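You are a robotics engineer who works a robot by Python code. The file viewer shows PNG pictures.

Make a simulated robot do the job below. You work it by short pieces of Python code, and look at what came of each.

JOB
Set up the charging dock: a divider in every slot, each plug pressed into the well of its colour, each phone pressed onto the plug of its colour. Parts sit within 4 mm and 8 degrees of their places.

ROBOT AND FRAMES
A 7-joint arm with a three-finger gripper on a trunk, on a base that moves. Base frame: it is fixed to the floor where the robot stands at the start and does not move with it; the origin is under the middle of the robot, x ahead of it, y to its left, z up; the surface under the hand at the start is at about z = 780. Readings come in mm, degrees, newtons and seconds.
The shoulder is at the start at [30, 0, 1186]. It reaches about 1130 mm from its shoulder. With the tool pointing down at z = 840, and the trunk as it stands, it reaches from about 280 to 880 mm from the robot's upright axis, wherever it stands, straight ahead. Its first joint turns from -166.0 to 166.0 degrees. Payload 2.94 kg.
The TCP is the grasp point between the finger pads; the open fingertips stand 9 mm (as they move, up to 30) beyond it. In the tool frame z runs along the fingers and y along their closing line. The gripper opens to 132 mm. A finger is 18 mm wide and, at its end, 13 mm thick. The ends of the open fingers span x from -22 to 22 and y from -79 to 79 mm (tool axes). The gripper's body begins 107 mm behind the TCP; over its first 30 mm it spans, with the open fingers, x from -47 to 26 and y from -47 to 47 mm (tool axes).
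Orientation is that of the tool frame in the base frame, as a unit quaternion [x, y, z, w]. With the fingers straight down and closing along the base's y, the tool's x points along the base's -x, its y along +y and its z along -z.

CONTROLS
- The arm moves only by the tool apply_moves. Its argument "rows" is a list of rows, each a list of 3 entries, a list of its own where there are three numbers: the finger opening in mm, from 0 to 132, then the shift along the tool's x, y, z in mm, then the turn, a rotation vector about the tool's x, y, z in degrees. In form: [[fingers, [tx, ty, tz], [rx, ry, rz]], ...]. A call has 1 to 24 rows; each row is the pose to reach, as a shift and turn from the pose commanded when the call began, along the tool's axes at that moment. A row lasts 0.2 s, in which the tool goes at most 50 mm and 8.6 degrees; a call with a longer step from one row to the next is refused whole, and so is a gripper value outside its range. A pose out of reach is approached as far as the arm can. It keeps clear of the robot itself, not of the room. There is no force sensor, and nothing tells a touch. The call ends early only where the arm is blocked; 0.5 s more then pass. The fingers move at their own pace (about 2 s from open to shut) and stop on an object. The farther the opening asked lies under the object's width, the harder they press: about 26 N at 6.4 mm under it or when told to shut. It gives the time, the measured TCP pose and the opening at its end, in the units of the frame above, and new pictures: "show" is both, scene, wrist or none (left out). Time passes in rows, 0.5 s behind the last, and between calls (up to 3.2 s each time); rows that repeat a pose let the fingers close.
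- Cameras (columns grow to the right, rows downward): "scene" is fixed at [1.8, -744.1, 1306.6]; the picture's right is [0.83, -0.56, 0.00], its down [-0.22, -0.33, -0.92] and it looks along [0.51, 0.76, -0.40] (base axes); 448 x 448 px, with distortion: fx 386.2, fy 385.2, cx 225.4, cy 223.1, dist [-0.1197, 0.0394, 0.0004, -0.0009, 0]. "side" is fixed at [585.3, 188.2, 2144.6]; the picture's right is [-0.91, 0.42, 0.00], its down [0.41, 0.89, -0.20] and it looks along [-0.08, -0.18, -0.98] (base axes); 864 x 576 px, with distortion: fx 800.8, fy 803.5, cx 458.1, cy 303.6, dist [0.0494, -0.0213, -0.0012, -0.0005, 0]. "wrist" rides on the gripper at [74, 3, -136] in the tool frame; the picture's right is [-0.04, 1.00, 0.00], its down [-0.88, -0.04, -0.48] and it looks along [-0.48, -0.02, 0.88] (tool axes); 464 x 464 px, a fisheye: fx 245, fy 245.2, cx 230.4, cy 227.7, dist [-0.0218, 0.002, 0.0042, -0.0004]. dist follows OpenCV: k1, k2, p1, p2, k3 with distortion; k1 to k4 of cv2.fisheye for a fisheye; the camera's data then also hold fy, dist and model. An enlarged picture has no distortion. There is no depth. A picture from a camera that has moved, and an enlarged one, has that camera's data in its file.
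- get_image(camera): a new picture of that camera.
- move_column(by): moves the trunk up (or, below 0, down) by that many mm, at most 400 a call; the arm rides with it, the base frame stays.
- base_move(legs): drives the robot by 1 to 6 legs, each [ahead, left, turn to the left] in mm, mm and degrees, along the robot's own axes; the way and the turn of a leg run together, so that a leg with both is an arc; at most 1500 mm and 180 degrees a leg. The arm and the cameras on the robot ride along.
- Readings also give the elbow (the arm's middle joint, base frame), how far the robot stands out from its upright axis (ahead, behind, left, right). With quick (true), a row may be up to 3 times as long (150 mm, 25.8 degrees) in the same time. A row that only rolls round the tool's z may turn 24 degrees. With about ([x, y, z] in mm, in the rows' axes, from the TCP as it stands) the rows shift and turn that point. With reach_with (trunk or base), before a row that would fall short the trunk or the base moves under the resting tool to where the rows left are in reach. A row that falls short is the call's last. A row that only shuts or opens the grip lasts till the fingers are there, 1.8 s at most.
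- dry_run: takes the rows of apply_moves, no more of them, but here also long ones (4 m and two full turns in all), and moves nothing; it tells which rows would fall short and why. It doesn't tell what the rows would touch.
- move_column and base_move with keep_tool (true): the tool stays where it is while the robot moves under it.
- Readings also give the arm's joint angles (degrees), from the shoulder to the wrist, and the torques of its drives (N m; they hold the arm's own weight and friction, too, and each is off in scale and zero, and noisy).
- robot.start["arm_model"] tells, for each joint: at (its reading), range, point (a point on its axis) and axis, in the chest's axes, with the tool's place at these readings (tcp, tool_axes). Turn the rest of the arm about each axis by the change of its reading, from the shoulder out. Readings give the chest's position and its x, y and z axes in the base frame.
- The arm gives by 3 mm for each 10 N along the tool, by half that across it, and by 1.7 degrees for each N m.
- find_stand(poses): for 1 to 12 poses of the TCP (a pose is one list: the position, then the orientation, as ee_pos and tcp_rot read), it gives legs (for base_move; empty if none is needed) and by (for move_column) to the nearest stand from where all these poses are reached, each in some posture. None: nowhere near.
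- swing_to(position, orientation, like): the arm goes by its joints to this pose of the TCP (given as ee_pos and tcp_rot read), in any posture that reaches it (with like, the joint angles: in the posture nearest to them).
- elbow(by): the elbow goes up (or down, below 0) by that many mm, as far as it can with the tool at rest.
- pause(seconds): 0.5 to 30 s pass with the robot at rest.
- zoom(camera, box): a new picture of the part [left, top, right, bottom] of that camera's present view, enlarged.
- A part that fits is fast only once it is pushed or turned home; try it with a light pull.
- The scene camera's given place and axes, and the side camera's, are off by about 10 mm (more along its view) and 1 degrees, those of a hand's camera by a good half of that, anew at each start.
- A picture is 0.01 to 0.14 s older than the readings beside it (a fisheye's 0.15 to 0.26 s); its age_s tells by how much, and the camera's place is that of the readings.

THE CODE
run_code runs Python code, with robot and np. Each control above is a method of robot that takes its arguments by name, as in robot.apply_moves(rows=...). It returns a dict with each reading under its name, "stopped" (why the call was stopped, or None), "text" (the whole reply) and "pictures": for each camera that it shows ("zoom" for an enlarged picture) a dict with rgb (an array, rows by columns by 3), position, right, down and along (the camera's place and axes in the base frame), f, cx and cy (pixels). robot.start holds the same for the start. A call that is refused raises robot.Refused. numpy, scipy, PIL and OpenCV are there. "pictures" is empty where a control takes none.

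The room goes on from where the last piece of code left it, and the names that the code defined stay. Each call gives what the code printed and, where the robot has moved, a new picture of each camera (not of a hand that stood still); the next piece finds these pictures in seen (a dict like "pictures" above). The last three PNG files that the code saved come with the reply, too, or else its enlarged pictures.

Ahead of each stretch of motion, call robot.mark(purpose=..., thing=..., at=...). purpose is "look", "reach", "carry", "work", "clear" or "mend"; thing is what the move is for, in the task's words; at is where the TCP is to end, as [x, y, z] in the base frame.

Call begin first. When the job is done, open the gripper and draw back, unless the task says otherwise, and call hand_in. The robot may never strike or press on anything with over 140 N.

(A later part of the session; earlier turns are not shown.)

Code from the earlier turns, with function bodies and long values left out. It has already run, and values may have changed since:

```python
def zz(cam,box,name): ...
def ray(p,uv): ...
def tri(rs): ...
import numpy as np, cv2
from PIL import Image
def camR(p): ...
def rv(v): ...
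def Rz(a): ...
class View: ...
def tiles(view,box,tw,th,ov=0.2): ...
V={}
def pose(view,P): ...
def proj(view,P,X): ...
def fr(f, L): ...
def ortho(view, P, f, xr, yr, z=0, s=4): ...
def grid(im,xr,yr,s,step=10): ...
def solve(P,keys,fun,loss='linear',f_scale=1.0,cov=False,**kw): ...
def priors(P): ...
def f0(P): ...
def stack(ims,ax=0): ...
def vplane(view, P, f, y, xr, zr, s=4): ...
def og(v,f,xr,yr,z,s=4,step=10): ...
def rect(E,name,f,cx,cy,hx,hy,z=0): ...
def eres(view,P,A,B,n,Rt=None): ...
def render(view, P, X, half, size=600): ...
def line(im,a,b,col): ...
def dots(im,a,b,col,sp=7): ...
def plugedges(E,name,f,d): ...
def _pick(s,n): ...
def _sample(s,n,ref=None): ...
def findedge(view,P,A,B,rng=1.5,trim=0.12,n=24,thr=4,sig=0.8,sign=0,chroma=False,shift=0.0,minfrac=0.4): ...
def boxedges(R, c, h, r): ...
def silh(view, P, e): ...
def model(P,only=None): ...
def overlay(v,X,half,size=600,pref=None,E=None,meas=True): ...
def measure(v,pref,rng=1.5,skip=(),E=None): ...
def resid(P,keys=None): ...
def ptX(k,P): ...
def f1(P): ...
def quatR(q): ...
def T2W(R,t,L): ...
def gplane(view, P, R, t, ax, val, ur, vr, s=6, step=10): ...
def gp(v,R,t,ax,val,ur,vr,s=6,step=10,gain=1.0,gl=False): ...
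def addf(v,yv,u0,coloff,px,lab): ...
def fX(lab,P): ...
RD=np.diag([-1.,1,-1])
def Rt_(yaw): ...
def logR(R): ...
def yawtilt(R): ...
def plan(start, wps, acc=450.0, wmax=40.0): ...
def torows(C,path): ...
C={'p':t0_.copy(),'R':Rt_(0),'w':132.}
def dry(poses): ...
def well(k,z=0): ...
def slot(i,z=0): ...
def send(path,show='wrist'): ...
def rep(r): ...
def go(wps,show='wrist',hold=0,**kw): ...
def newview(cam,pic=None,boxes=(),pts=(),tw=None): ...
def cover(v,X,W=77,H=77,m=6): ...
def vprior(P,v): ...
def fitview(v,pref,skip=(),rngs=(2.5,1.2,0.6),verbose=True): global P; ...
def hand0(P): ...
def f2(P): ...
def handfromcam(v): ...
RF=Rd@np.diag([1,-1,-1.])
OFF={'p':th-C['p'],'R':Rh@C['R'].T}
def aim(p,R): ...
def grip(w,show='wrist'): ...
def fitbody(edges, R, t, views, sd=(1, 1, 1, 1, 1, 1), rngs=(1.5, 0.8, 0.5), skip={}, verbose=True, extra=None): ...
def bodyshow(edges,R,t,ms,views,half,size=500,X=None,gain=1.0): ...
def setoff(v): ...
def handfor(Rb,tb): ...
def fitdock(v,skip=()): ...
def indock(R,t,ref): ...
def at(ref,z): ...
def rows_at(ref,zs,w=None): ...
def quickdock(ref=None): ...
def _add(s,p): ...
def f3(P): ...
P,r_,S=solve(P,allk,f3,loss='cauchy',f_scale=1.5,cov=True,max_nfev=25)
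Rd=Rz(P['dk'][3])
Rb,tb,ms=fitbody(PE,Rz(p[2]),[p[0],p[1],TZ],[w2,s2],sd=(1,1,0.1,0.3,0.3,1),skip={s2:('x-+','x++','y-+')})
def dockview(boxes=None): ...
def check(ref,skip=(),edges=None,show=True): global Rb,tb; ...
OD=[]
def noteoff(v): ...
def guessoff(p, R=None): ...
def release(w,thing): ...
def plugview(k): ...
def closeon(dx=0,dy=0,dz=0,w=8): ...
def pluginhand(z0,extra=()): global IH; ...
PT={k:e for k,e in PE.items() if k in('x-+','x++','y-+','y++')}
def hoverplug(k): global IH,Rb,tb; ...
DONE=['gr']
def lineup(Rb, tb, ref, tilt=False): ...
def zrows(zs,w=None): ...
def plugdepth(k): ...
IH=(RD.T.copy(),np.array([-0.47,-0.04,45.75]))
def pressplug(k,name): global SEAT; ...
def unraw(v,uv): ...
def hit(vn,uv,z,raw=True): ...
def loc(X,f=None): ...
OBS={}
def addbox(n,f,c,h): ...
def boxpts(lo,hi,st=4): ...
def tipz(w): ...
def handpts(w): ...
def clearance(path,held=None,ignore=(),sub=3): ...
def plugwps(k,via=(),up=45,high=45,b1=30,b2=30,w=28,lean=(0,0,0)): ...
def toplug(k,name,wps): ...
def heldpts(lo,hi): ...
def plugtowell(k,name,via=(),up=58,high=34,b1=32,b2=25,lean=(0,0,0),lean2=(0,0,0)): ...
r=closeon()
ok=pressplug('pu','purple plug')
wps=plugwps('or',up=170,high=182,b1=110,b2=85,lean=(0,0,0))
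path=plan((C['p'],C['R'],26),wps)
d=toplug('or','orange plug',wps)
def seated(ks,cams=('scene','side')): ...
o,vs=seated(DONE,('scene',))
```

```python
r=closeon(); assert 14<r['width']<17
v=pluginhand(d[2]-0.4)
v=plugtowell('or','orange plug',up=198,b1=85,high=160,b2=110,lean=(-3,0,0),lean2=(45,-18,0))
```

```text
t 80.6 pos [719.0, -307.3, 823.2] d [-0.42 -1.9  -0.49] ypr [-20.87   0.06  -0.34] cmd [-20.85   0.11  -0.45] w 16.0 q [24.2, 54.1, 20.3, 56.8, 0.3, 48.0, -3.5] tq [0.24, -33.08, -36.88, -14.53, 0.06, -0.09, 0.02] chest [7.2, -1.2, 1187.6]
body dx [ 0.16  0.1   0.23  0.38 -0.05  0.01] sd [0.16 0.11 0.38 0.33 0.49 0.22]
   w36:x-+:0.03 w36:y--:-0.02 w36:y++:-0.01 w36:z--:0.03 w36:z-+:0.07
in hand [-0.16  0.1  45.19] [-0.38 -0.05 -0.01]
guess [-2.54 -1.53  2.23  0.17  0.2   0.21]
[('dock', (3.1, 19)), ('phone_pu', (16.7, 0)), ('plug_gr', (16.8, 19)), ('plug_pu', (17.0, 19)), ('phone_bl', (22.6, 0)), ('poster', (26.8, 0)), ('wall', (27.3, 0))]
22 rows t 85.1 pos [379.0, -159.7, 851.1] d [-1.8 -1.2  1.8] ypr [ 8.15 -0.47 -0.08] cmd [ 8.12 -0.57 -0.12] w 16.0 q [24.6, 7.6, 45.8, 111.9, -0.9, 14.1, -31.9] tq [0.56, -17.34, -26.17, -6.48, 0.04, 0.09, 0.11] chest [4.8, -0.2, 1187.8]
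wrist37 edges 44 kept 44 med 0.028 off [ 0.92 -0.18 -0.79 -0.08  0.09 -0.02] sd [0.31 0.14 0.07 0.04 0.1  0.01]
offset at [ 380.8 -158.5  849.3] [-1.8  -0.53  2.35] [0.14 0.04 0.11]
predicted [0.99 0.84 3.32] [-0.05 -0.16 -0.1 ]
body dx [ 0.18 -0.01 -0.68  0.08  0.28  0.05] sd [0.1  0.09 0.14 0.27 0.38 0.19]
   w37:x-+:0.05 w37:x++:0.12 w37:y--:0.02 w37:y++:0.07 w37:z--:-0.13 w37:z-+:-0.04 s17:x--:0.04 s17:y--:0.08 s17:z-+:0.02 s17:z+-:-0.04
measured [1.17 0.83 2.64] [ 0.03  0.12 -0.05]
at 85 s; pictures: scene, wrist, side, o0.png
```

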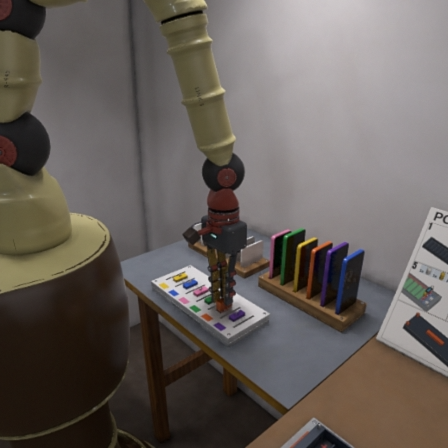

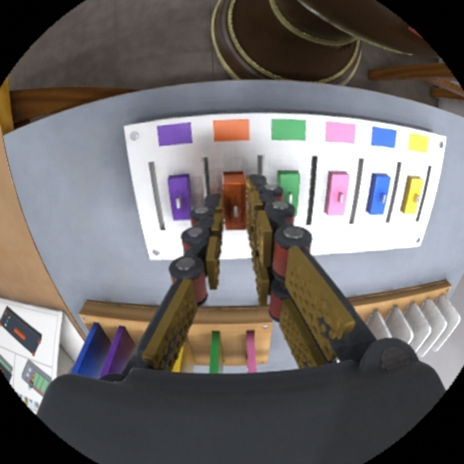

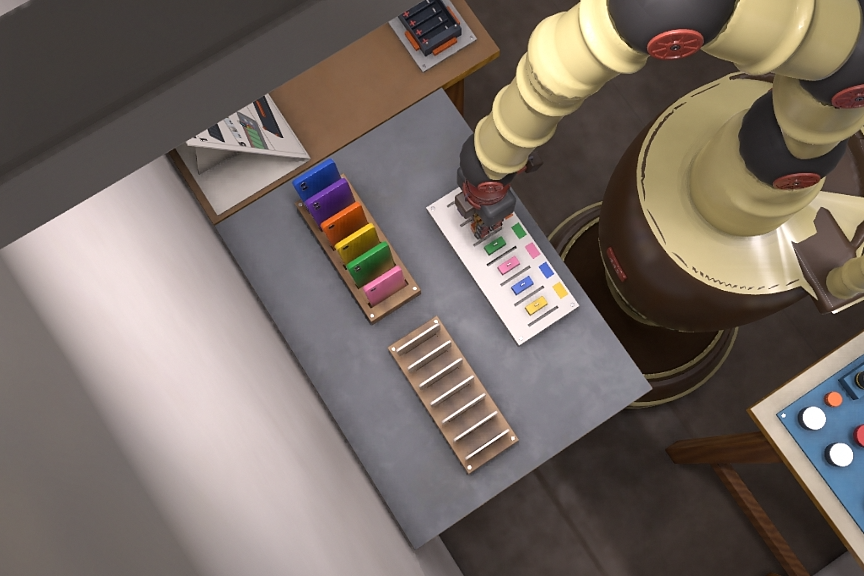

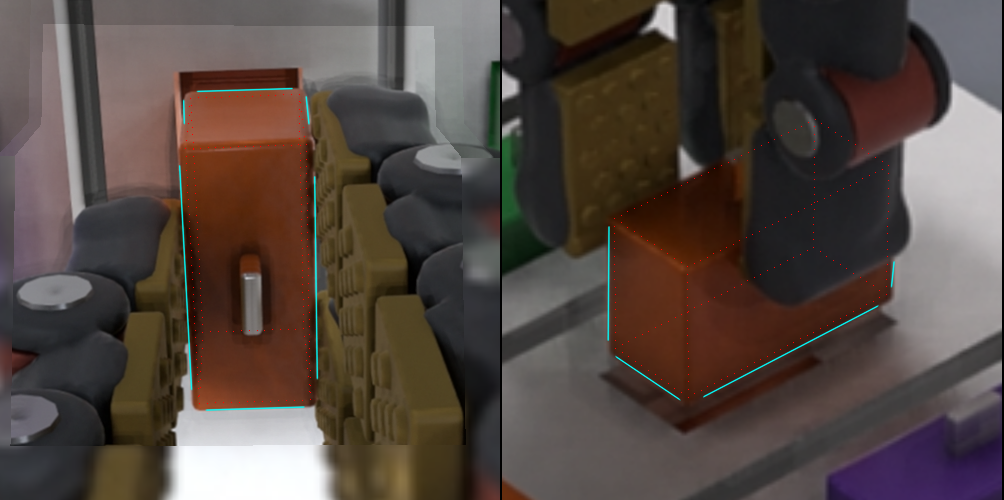

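```python
ok=pressplug('or','orange plug'); print(ok)
```

```text
wrist38 edges 44 kept 44 med 0.031 off [-0.27 -1.22  0.98  0.03  0.1   0.04] sd [0.33 0.13 0.08 0.04 0.11 0.01]
plug at [-0.13 -0.   -3.33] [ 0.1   0.08 -0.05] cmd z -6.0
t 88.3 pos [379.3, -161.1, 832.9] d [-0.45 -1.61 -2.25] ypr [ 8.15 -0.35 -0.09] cmd [ 8.17 -0.57 -0.12] w 16.0 q [24.8, 9.5, 46.9, 110.9, -0.5, 12.2, -32.5] tq [0.98, -19.25, -27.33, -5.92, -0.11, 0.26, 0.12] chest [5.6, -0.6, 1187.4]
wrist39 edges 43 kept 43 med 0.029 off [ 1.24 -0.45 -0.98 -0.09  0.16 -0.05] sd [0.3  0.12 0.07 0.04 0.1  0.01]
plug at [ -0.05   0.02 -14.14] [ 0.08  0.12 -0.02] cmd z -11.5
True
at 88 s; pictures: scene, wrist, side, o0.png
```

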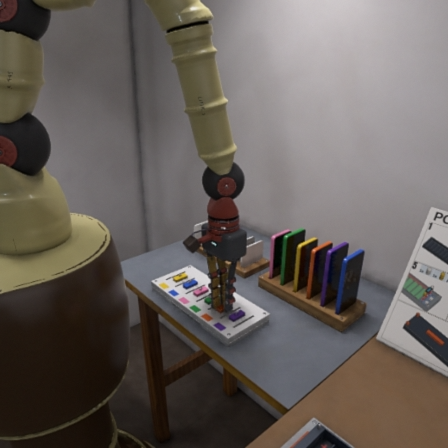

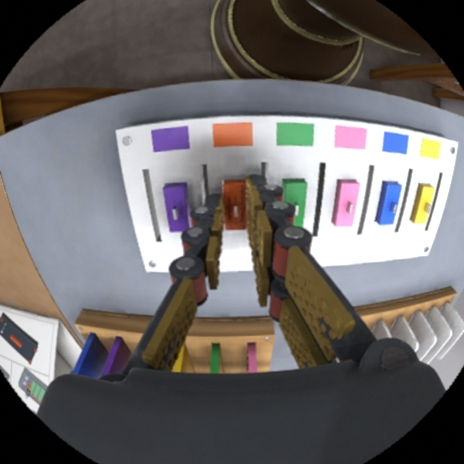

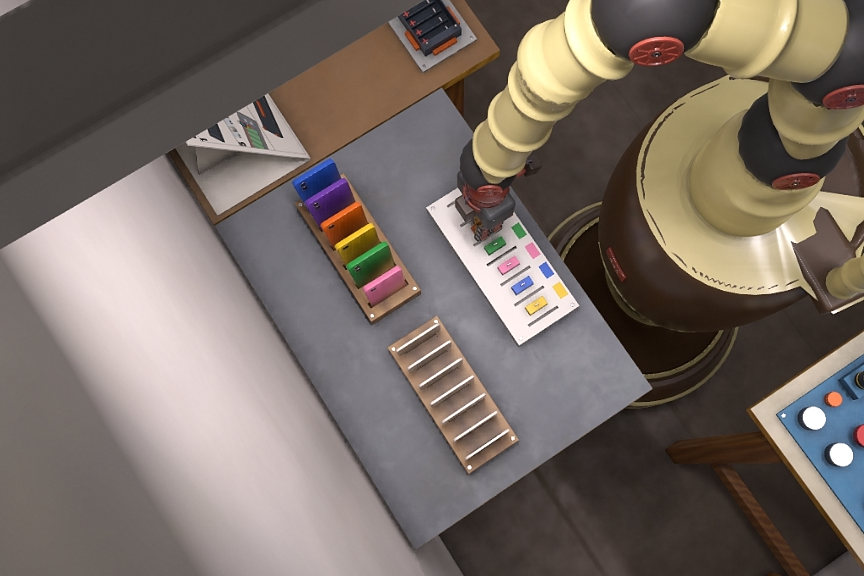

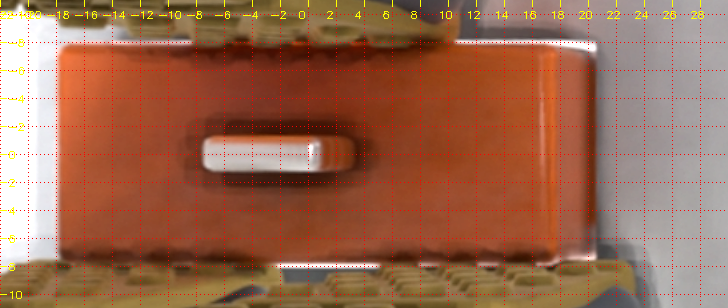

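```python
DONE.append('or'); addbox('plug_or',P['dk'],[0,-63,4],[18,8,4])
Rv=Rz(P['dv'][3]); tv=P['dv'][:3]; RVF=Rv@np.diag([1,-1,-1.])
Image.fromarray(stack([gp('scene0',RVF,tv,1,104,(-55,55),(-66,12),7,5,gain=1.4,gl=True),gp('wrist0',RVF,tv,1,100,(-55,55),(-66,12),7,5,gain=1.4,gl=True)],1)).save('o0.png')
Image.fromarray(stack([og('side0',P['dv'],(-50,50),(-115,115),58,5.5),og('wrist0',P['dv'],(-50,50),(-115,115),58,5.5)])).save('o1.png')
# slot depth in the dock, seen from above by the hand camera
Image.fromarray(stack([gp('wrist37',RF,P['dk'][:3],0,30.4,(70,135),(-4,24),14,2,gain=1.0),gp('wrist32',RF,P['dk'][:3],0,-30.4,(70,135),(-4,24),14,2,gain=1.0),gp('wrist0',RF,P['dk'][:3],0,-30.4,(-140,-75),(-4,24),14,2,gain=1.0)])).save('o2.png')
```

```text
at 88 s; pictures: o0.png, o1.png, o2.png
```

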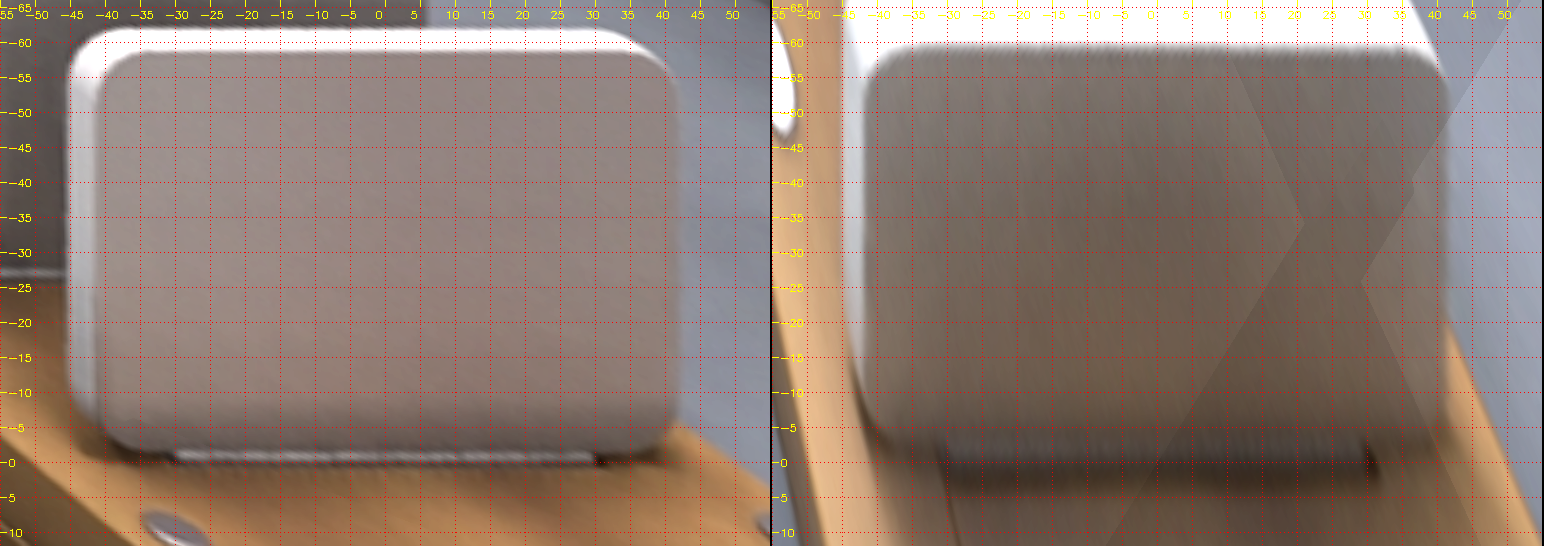

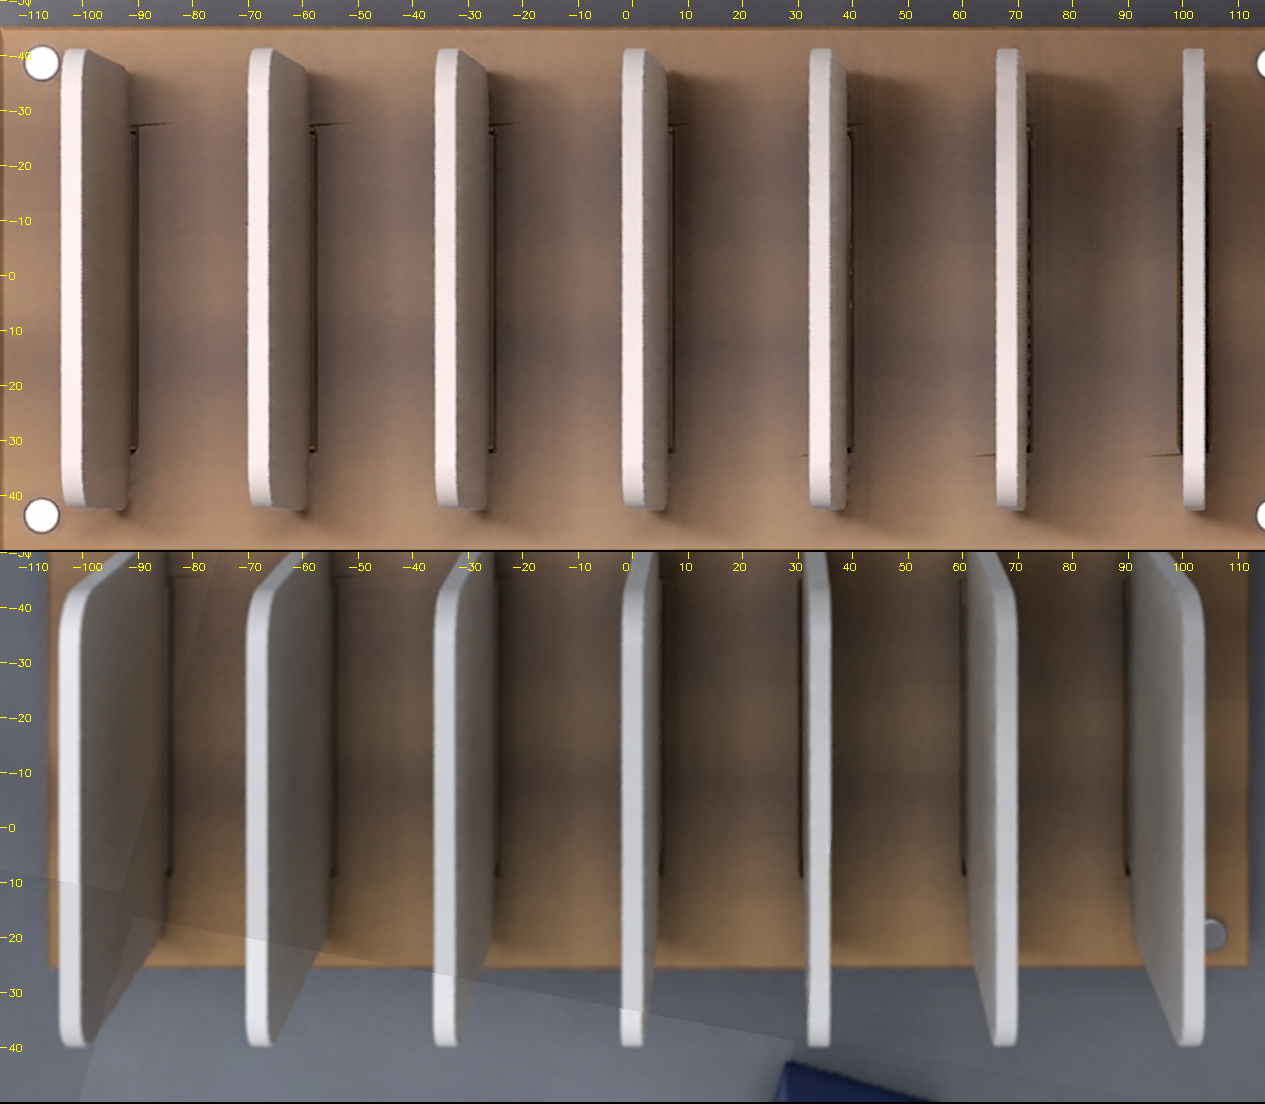

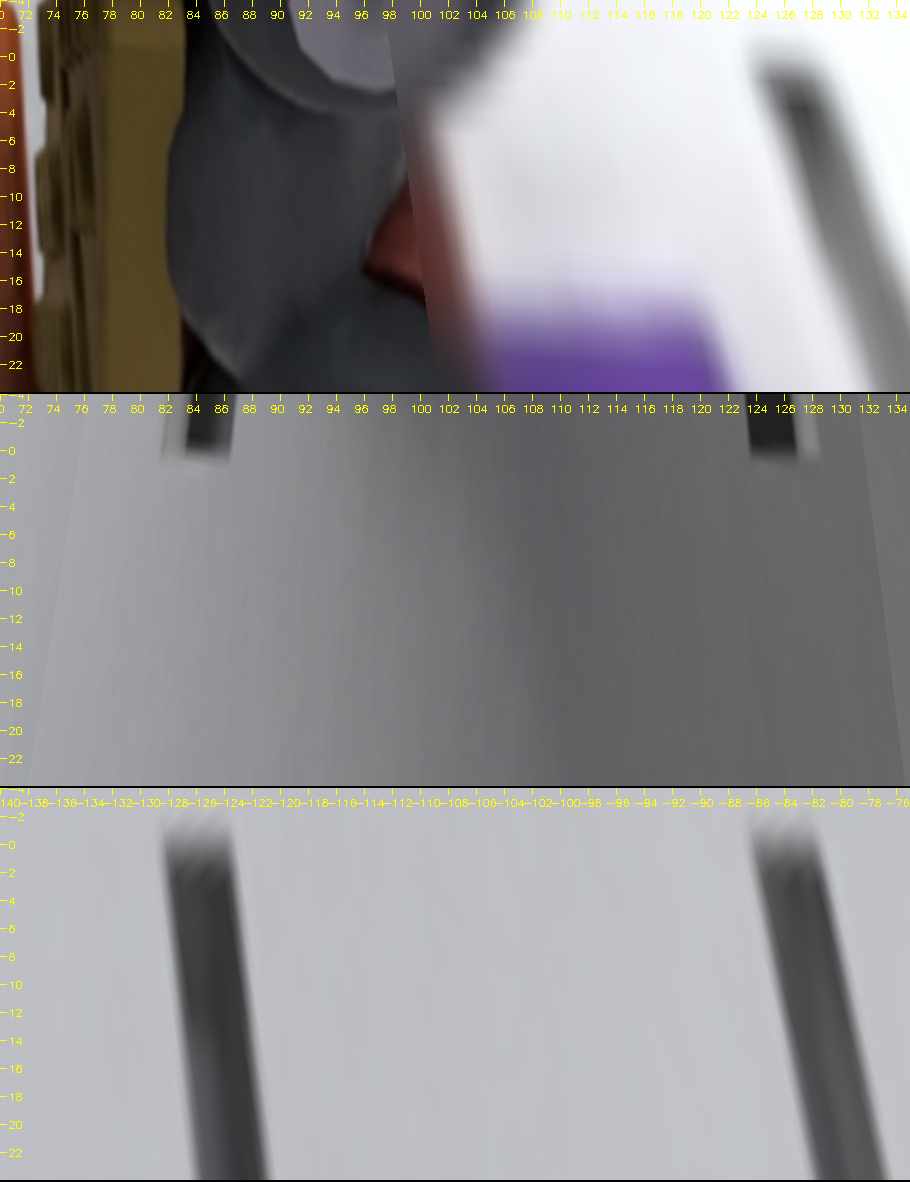

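```python
def slabedges(hw,ht,z0,z1,rc,rb,kind,pre=''):
    E={}; ex,ey,ez=np.eye(3)
    for sy in(-1,1):
        y=sy*(ht-rb); n='-+'[sy>0]
        E[pre+'xT'+n]=(np.array([-hw+rc,y,z1-rb]),np.array([hw-rc,y,z1-rb]),sy*ey,ez,rb,kind)
        E[pre+'xB'+n]=(np.array([-hw+rc,y,z0+rb]),np.array([hw-rc,y,z0+rb]),sy*ey,-ez,rb,kind)
        for sx in(-1,1): E[pre+'z'+'-+'[sx>0]+n]=(np.array([sx*(hw-rb),y,z0+rc]),np.array([sx*(hw-rb),y,z1-rc]),sx*ex,sy*ey,rb,kind)
    for sx in(-1,1):
        for nm,z,sz in[('T',z1-rc,1),('B',z0+rc,-1)]:
            E[pre+'y'+nm+'-+'[sx>0]]=(np.array([sx*(hw-rc),-ht+rb+0.3,z]),np.array([sx*(hw-rc),ht-rb-0.3,z]),sx*ex,sz*ez,rc,kind)
    return E
DE=slabedges(42,2,14,72,8,0.05,'g')
def rackdiv(i): return fr(P['dv'],[0,(i-3)*34,-13])
DG=72-20+28   # TCP height over the tab's underside
def todiv(i,up=42,b1=22,skip=()):
    R=Rt_(P['dv'][3]); tgt=rackdiv(i)+[0,0,DG]; guessoff(tgt,R); a=aim(tgt,R)
    ztop=905.
    wps=[dict(p=np.r_[C['p'][:2],ztop+2],w=17,b=b1),dict(p=np.r_[a['p'][:2],ztop],R=a['R'],w=17,b=17),dict(p=a['p']+[0,0,8],v=130,b=3),dict(**a,v=30)]
    cl=clearance(plan((C['p'],C['R'],C['w']),wps),ignore=skip); print(cl); assert cl[0][1][0]>2.5
    robot.mark(purpose='reach',thing='divider',at=[float(x) for x in tgt])
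    go(wps,show=None)
    v=newview('wrist',None,boxes=[[195,115,272,192],[195,175,272,252],[195,235,272,312]])
    return v
release(26,'orange plug')
v=todiv(0,b1=50,skip=('plug_or','dock'))
Rh,th=handfromcam(v)
Image.fromarray(bodyshow(DE,Rv,rackdiv(0),[],[v],50,800,rackdiv(0)+[-15,0,60])).save('o0.png')
```

```text
[('div_1', (2.4, 10)), ('div_0', (6.2, 8)), ('plug_pu', (6.8, 0)), ('plug_gr', (8.5, 0)), ('table', (30.3, 0)), ('phone_pk', (34.0, 5)), ('div_2', (36.3, 10))]
Traceback (most recent call last):
  File "code58", line 26, in <module>
    v=todiv(0,b1=50,skip=('plug_or','dock'))
  File "code58", line 20, in todiv
    cl=clearance(plan((C['p'],C['R'],C['w']),wps),ignore=skip); print(cl); assert cl[0][1][0]>2.5
                                                                                  ^^^^^^^^^^^^^^^
AssertionError
at 90 s; pictures: scene, wrist, side
```

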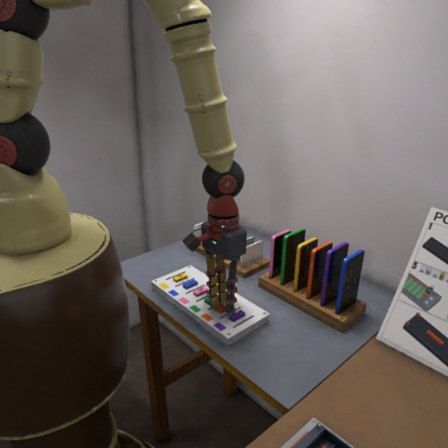

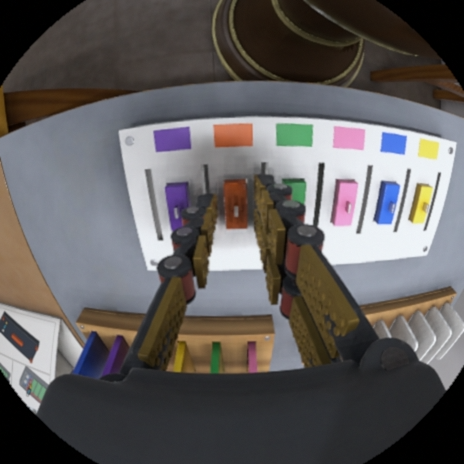

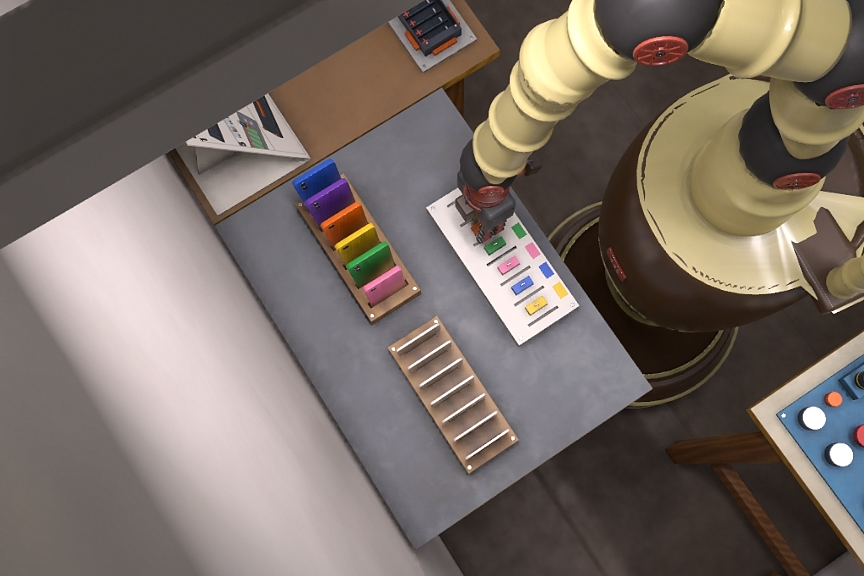

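```python
DG=72-18+28
def todiv(i,b1=22,skip=(),ztop=905.):
    R=Rt_(P['dv'][3]); tgt=rackdiv(i)+[0,0,DG]; guessoff(tgt,R); a=aim(tgt,R)
    wps=[dict(p=np.r_[C['p'][:2],ztop+2],w=max(16,C['w']),b=b1),dict(p=np.r_[a['p'][:2],ztop],R=a['R'],w=16,b=17),dict(p=a['p']+[0,0,8],v=130,b=3),dict(**a,v=30)]
    cl=clearance(plan((C['p'],C['R'],C['w']),wps),ignore=skip); print(cl); assert cl[0][1][0]>2.5
    robot.mark(purpose='reach',thing='divider',at=[float(x) for x in tgt])
    go(wps,show=None)
    v=newview('wrist',None,boxes=[[195,115,272,192],[195,175,272,252],[195,235,272,312]])
    return v
v=todiv(0,b1=50,skip=('plug_or','dock'))
Rh,th=handfromcam(v)
Image.fromarray(bodyshow(DE,Rv,rackdiv(0),[],[v],50,800,rackdiv(0)+[-15,0,60])).save('o0.png')
```

```text
[('div_1', (4.0, 10)), ('div_0', (5.6, 8)), ('plug_pu', (6.6, 0)), ('plug_gr', (8.4, 0)), ('table', (30.2, 0)), ('phone_pk', (32.9, 5)), ('div_2', (36.9, 10))]
11 rows t 92.9 pos [559.3, -20.8, 867.1] d [-2.53 -0.8   1.67] ypr [ 8.38  0.11 -0.12] cmd [ 8.34 -0.01 -0.15] w 15.8 q [2.4, 20.6, 37.5, 93.3, 0.3, 28.3, -11.0] tq [0.8, -23.03, -30.3, -10.33, 0.11, -0.04, 0.01] chest [6.7, 0.8, 1188.7]
at 93 s; pictures: scene, wrist, side, o0.png
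```

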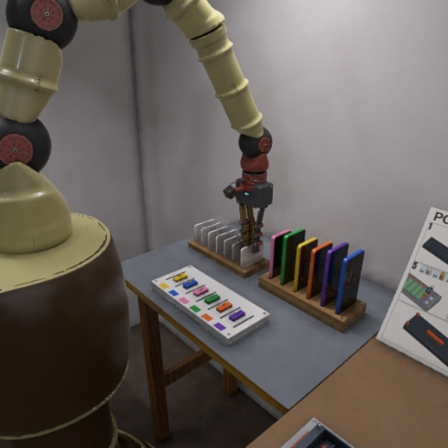

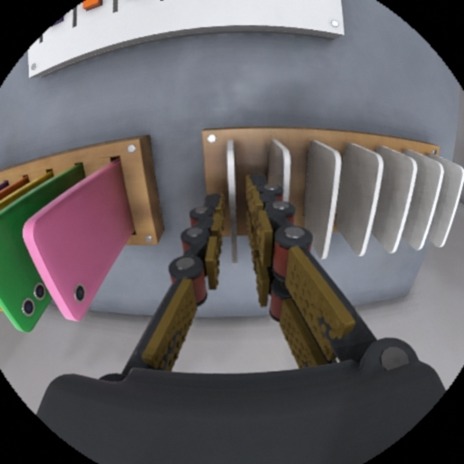

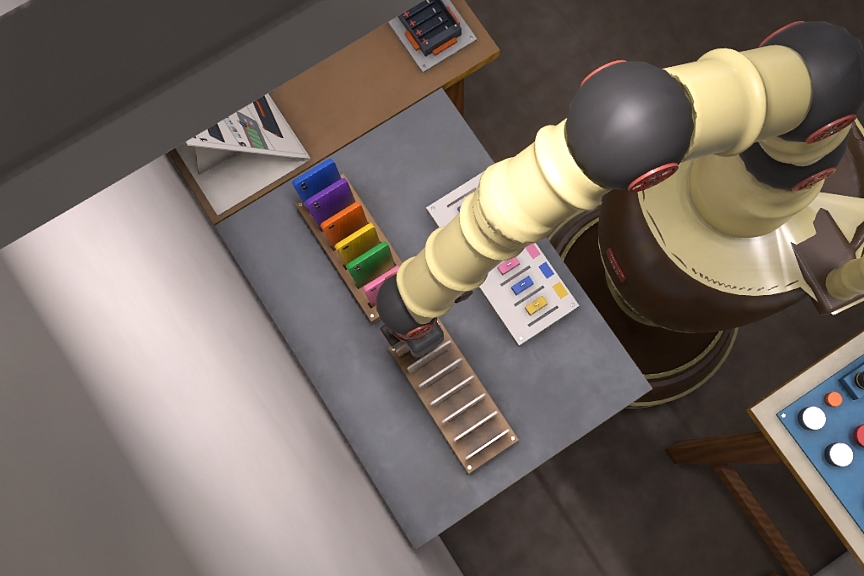

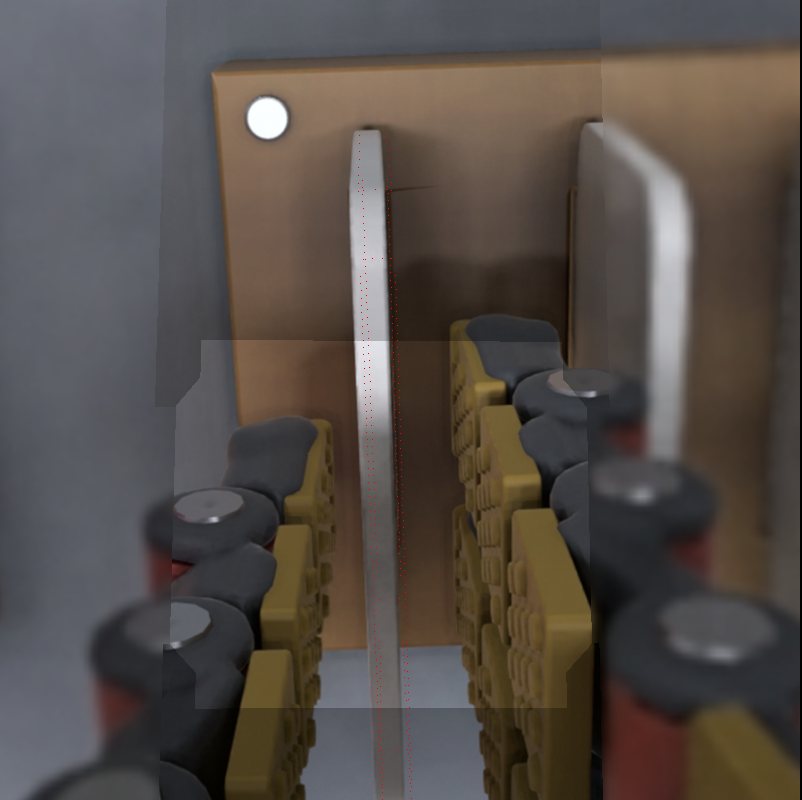

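```python
def divinhand(v,Rb0,tb0,sd,rngs):
    Rh,th=handfromcam(v)
    Rb,tb,ms=fitbody(DE,Rh@Rb0,th+Rh@tb0,[v],sd=sd,rngs=rngs)
    Image.fromarray(bodyshow(DE,Rb,tb,ms,[v],55,800,tb+Rb@[-5,0,66])).save('o0.png')
    I=(Rh.T@Rb,Rh.T@(tb-th)); print('in hand',I[1],logR(I[0]@RD),'at tips',I[1]+I[0]@[0,0,54]); return I
def seediv(v,i):
    c=V[v].C; Rh,th=OFF['R']@c['R'],c['p']+OFF['p']
    I=divinhand(v,Rh.T@Rv,Rh.T@(rackdiv(i)-th),(2,2,1,0.25,0.25,0.4),(2.2,1,0.5))
    Rh=Rv@I[0].T; th=rackdiv(i)-Rh@I[1]; OD.append((c['p'].copy(),c['R'].copy(),th-c['p']-[0,0,0.5],logR(Rh@c['R'].T))); print('offset',OD[-1][2:]); return I
I=seediv(v,0)
```

```text
body dx [ 0.46 -2.02 -1.14 -0.05  0.    0.01] sd [0.14 0.17 0.21 0.13 0.25 0.1 ]
   w40:xT-:0.01 w40:z--:-0.04 w40:xT+:-0.00 w40:z-+:-0.04 w40:yB-:-0.00 w40:yT+:-0.01
in hand [-0.46 -2.02 83.14] [ 0.05  0.   -0.01] at tips [-0.46 -1.97 29.14]
offset (array([-2.51,  0.47,  2.12]), array([ 0.04,  0.15, -0.  ]))
at 93 s; pictures: o0.png
```

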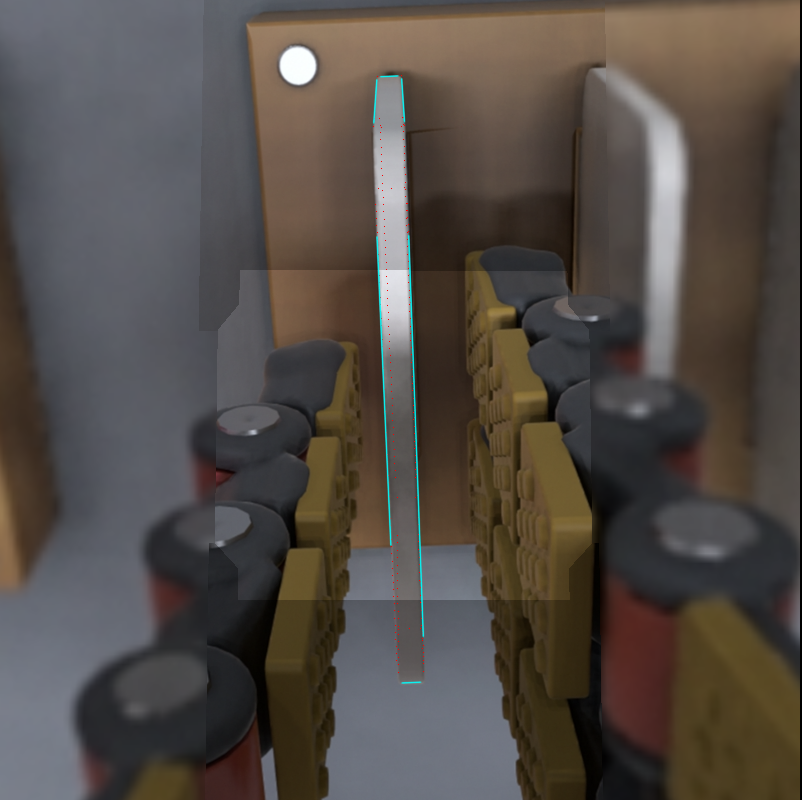

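```python
DBOX=[[195,115,272,192],[195,175,272,252],[195,235,272,312]]
def gripdiv(I,k=0.75):
    global IH
    dy=(I[1]+I[0]@[0,0,54])[1]*k
    r=closeon(0,dy if abs(dy)>0.4 else 0,0,w=0); assert 1<r['width']<5.5
    v=newview('wrist',None,boxes=DBOX)
    IH=divinhand(v,I[0],I[1]*[1,0,1]-[0,0,0.7],(1,0.6,1,1,0.25,0.6),(1.5,0.8,0.5)); return v
v=gripdiv(I)
```

```text
t 93.8 pos [561.1, -22.5, 867.2] d [-0.94 -1.04  1.77] ypr [ 8.38 -0.01 -0.11] cmd [ 8.34 -0.01 -0.15] w 3.8 q [2.6, 20.7, 37.4, 93.1, 0.2, 28.5, -11.0] tq [0.06, -23.01, -30.79, -9.96, -0.02, -0.03, 0.1] chest [6.7, 0.8, 1188.7]
body dx [-0.09  0.66 -0.44  0.71  0.02 -0.03] sd [0.14 0.19 0.21 0.15 0.25 0.13]
   w41:xT-:-0.04 w41:z--:-0.06 w41:xT+:-0.05 w41:z-+:-0.01 w41:yB-:0.01 w41:yT+:-0.00
in hand [-0.37  0.66 82.88] [-0.66  0.03  0.02] at tips [-0.39  0.04 28.89]
at 94 s; pictures: scene, wrist, side, o0.png
```

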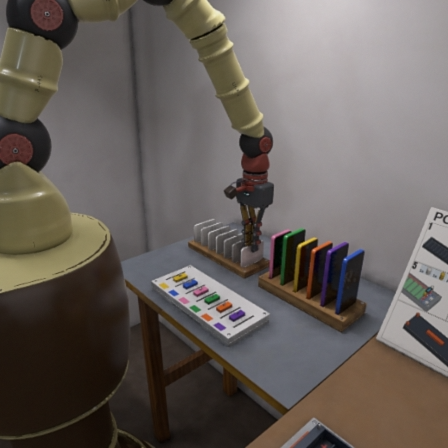

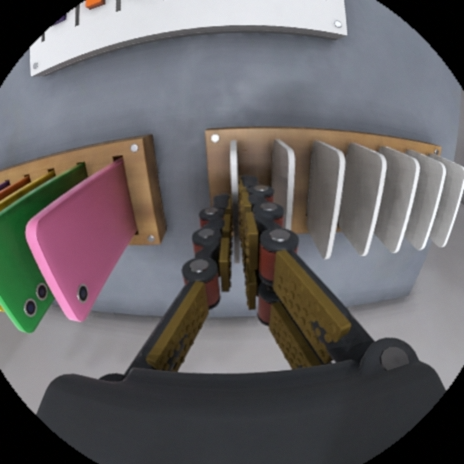

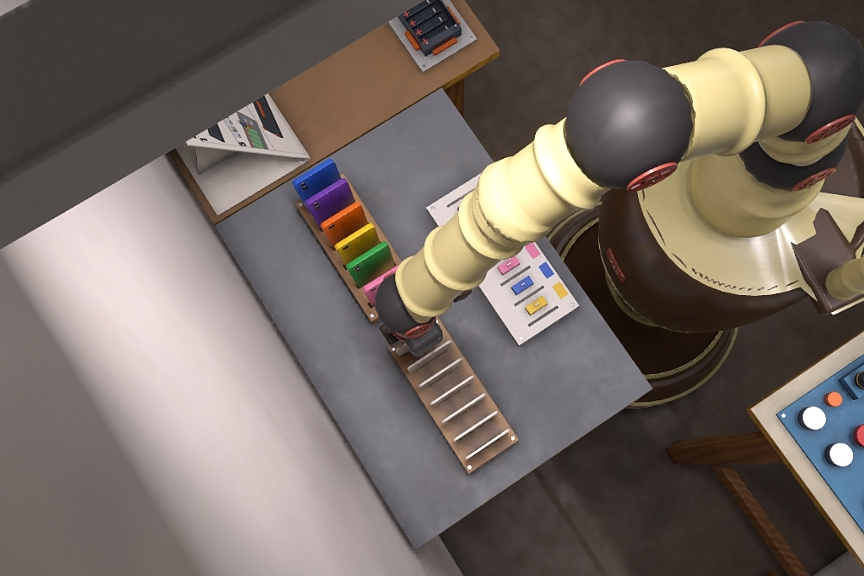

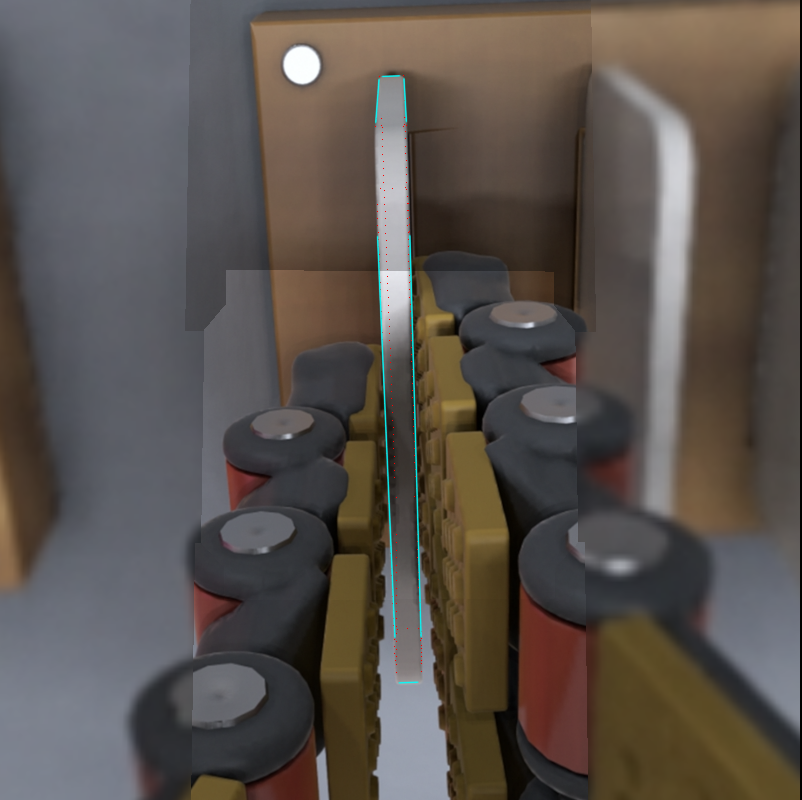

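```python
DKB=[[85,95,385,172]]
def divview(i,scene=True):
    v=newview('wrist',None,boxes=DBOX+[[85,100,215,177],[255,100,385,177]])
    fitdock(v,skip=('well',)+tuple(f'slot{j}' for j in range(i+1))); return v
def hoverdiv(i):
    global IH,Rb,tb
    v=divview(i); Rh,th=noteoff(v); setoff(v)
    s=newview('scene',None,pts=[[slot(i,0)+Rd@[-42,0,0],slot(i,75)+Rd@[-42,0,0],slot(i,75)+Rd@[42,0,0]]])
    IH=divinhand(v,IH[0],IH[1],(0.6,0.6,0.6,1,0.25,0.5),(1.2,0.7,0.5))
    Rb,tb=Rh@IH[0],th+Rh@IH[1]; print('tab at',*indock(Rb,tb,slot(i)))
    TB={k:e+(0,'g') for k,e in boxedges(np.eye(3),np.array([0,0,7.]),[30,2,7],0).items()}
    Image.fromarray(stack([bodyshow({**DE,**TB},Rb,tb,[],[v],25,600,tb+Rb@[-42,0,45]),bodyshow({**DE,**TB},Rb,tb,[],[s],25,600,tb+Rb@[-28,0,10])],1)).save('o1.png')
    return v,s
def divtoslot(i):
    R=Rt_(P['dk'][3]); tgt=slot(i,3.2)-R@IH[1]; guessoff(tgt,R); a=aim(tgt,R)
    wps=[dict(p=C['p']+[0,0,55],b=33),dict(p=a['p']+[0,0,36],R=a['R'],b=22),dict(p=a['p']+[0,0,10],v=150,b=3),dict(**a,v=24)]
    cl=clearance(plan((C['p'],C['R'],C['w']),wps),held=(np.vstack([heldpts([-42,-2,14],[42,2,72]),heldpts([-30,-2,0],[30,2,14])]),4),ignore=(f'div_{i}','dvrack','table')); print(cl); assert cl[0][1][0]>2.5
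    robot.mark(purpose='carry',thing='divider',at=[float(x) for x in tgt-[0,0,17.2]])
    go(wps,show=None,hold=2); OBS.pop(f'div_{i}')
    return hoverdiv(i)
v,s=divtoslot(0)
```

```text
[('dock', (3.1, 11)), ('plug_pu', (11.2, 10)), ('div_1', (12.8, 0)), ('phone_pk', (19.0, 4)), ('plug_or', (32.3, 6)), ('phrack', (32.6, 4)), ('div_2', (44.7, 0))]
14 rows t 97.2 pos [388.1, -225.0, 887.7] d [-1.59 -3.    0.65] ypr [8.26 0.01 0.11] cmd [ 8.07 -0.2  -0.14] w 3.8 q [32.2, 7.2, 42.0, 108.6, 0.1, 22.1, -40.5] tq [0.29, -18.38, -28.94, -9.2, -0.03, -0.19, 0.08] chest [4.4, -1.9, 1186.2]
wrist42 edges 41 kept 40 med 0.034 off [-0.75 -1.05 -0.47 -0.17  0.04 -0.02] sd [0.36 0.18 0.14 0.05 0.09 0.01]
offset at [ 389.69 -222.    887.05] [-2.65 -1.6   2.1 ] [0.15 0.29 0.25]
body dx [-0.75 -0.09 -0.28 -0.09 -0.   -0.02] sd [0.17 0.22 0.68 0.19 0.25 0.15]
   w42:xT-:-0.21 w42:z--:-0.07 w42:xT+:-0.08 w42:z-+:-0.10 w42:yB-:0.02
in hand [ 0.39  0.57 83.16] [-0.57  0.03  0.04] at tips [ 0.36  0.03 29.16]
tab at [-1.23 -0.42  2.85] [ 0.55  0.15 -0.06]
at 97 s; pictures: scene, wrist, side, o0.png, o1.png
```

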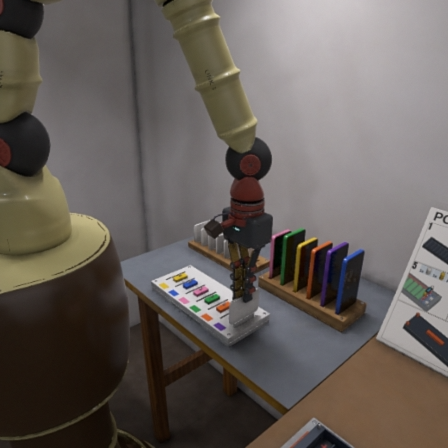

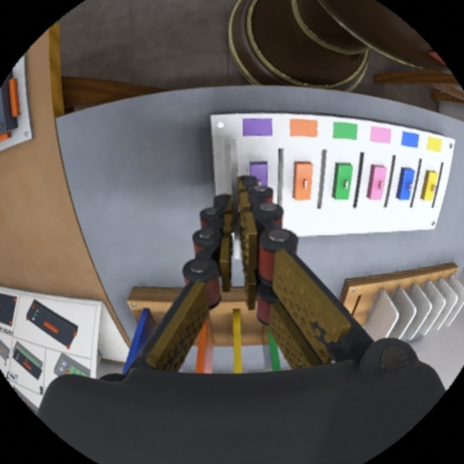

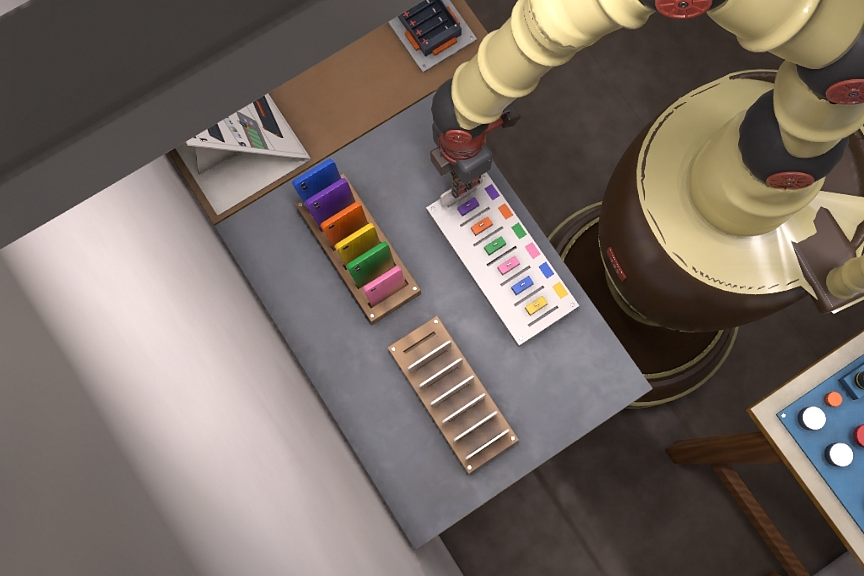

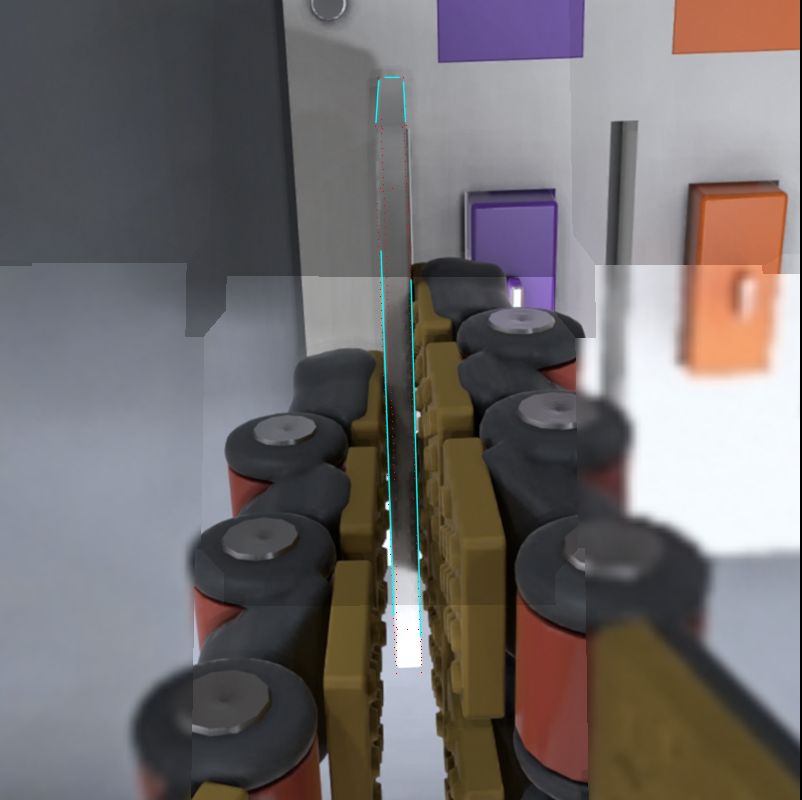

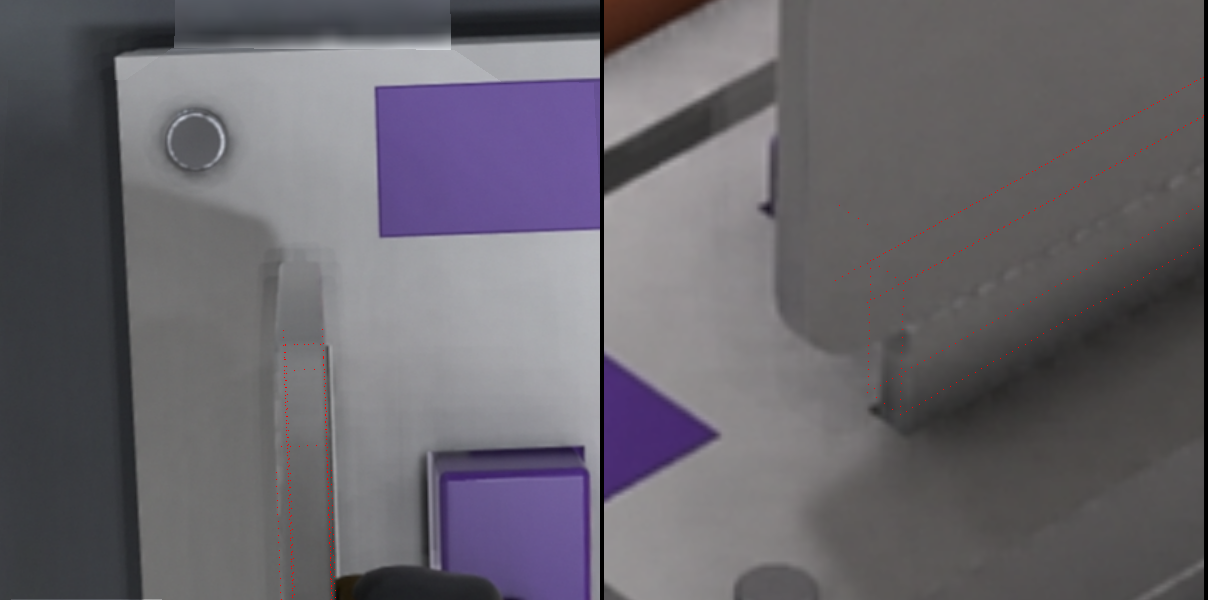

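```python
Rh,th=handfromcam(v)
im1=gp(s,RF,P['dk'][:3],1,128,(-55,55),(-85,10),7,5,gain=1.7,gl=True)
ims=[]
for vv in ['wrist41',v]:
    R_,t_=handfromcam(vv); ims.append(gp(vv,R_,t_,2,11,(-52,46),(-6,6),9,5,gain=1.2))
Image.fromarray(im1).save('o0.png'); Image.fromarray(stack(ims)).save('o1.png')
Rb,tb,ms=fitbody(DE,Rh@IH[0],th+Rh@np.array([-0.37,0.6,87.5]),[v,s],sd=(1,0.6,2,1,0.5,0.5),rngs=(1.5,0.8,0.5))
print('tab at',*indock(Rb,tb,slot(0)),Rh.T@(tb-th))
Image.fromarray(bodyshow(DE,Rb,tb,ms,[v,s],55,700,tb+Rb@[-5,0,46])).save('o2.png')
```

```text
body dx [ 0.04  0.12 -0.8   0.09 -0.02  0.14] sd [0.16 0.14 0.13 0.12 0.22 0.1 ]
   w42:xT-:-0.02 w42:z--:-0.04 w42:xT+:-0.05 w42:z-+:-0.01 w42:yB-:0.08 w42:yT+:0.08 s18:xB-:0.01 s18:z+-:-0.24 s18:xT+:-0.11 s18:z-+:-0.15
tab at [-0.44 -0.27 -2.3 ] [0.64 0.13 0.08] [-0.41  0.73 88.3 ]
at 97 s; pictures: o0.png, o1.png, o2.png
```

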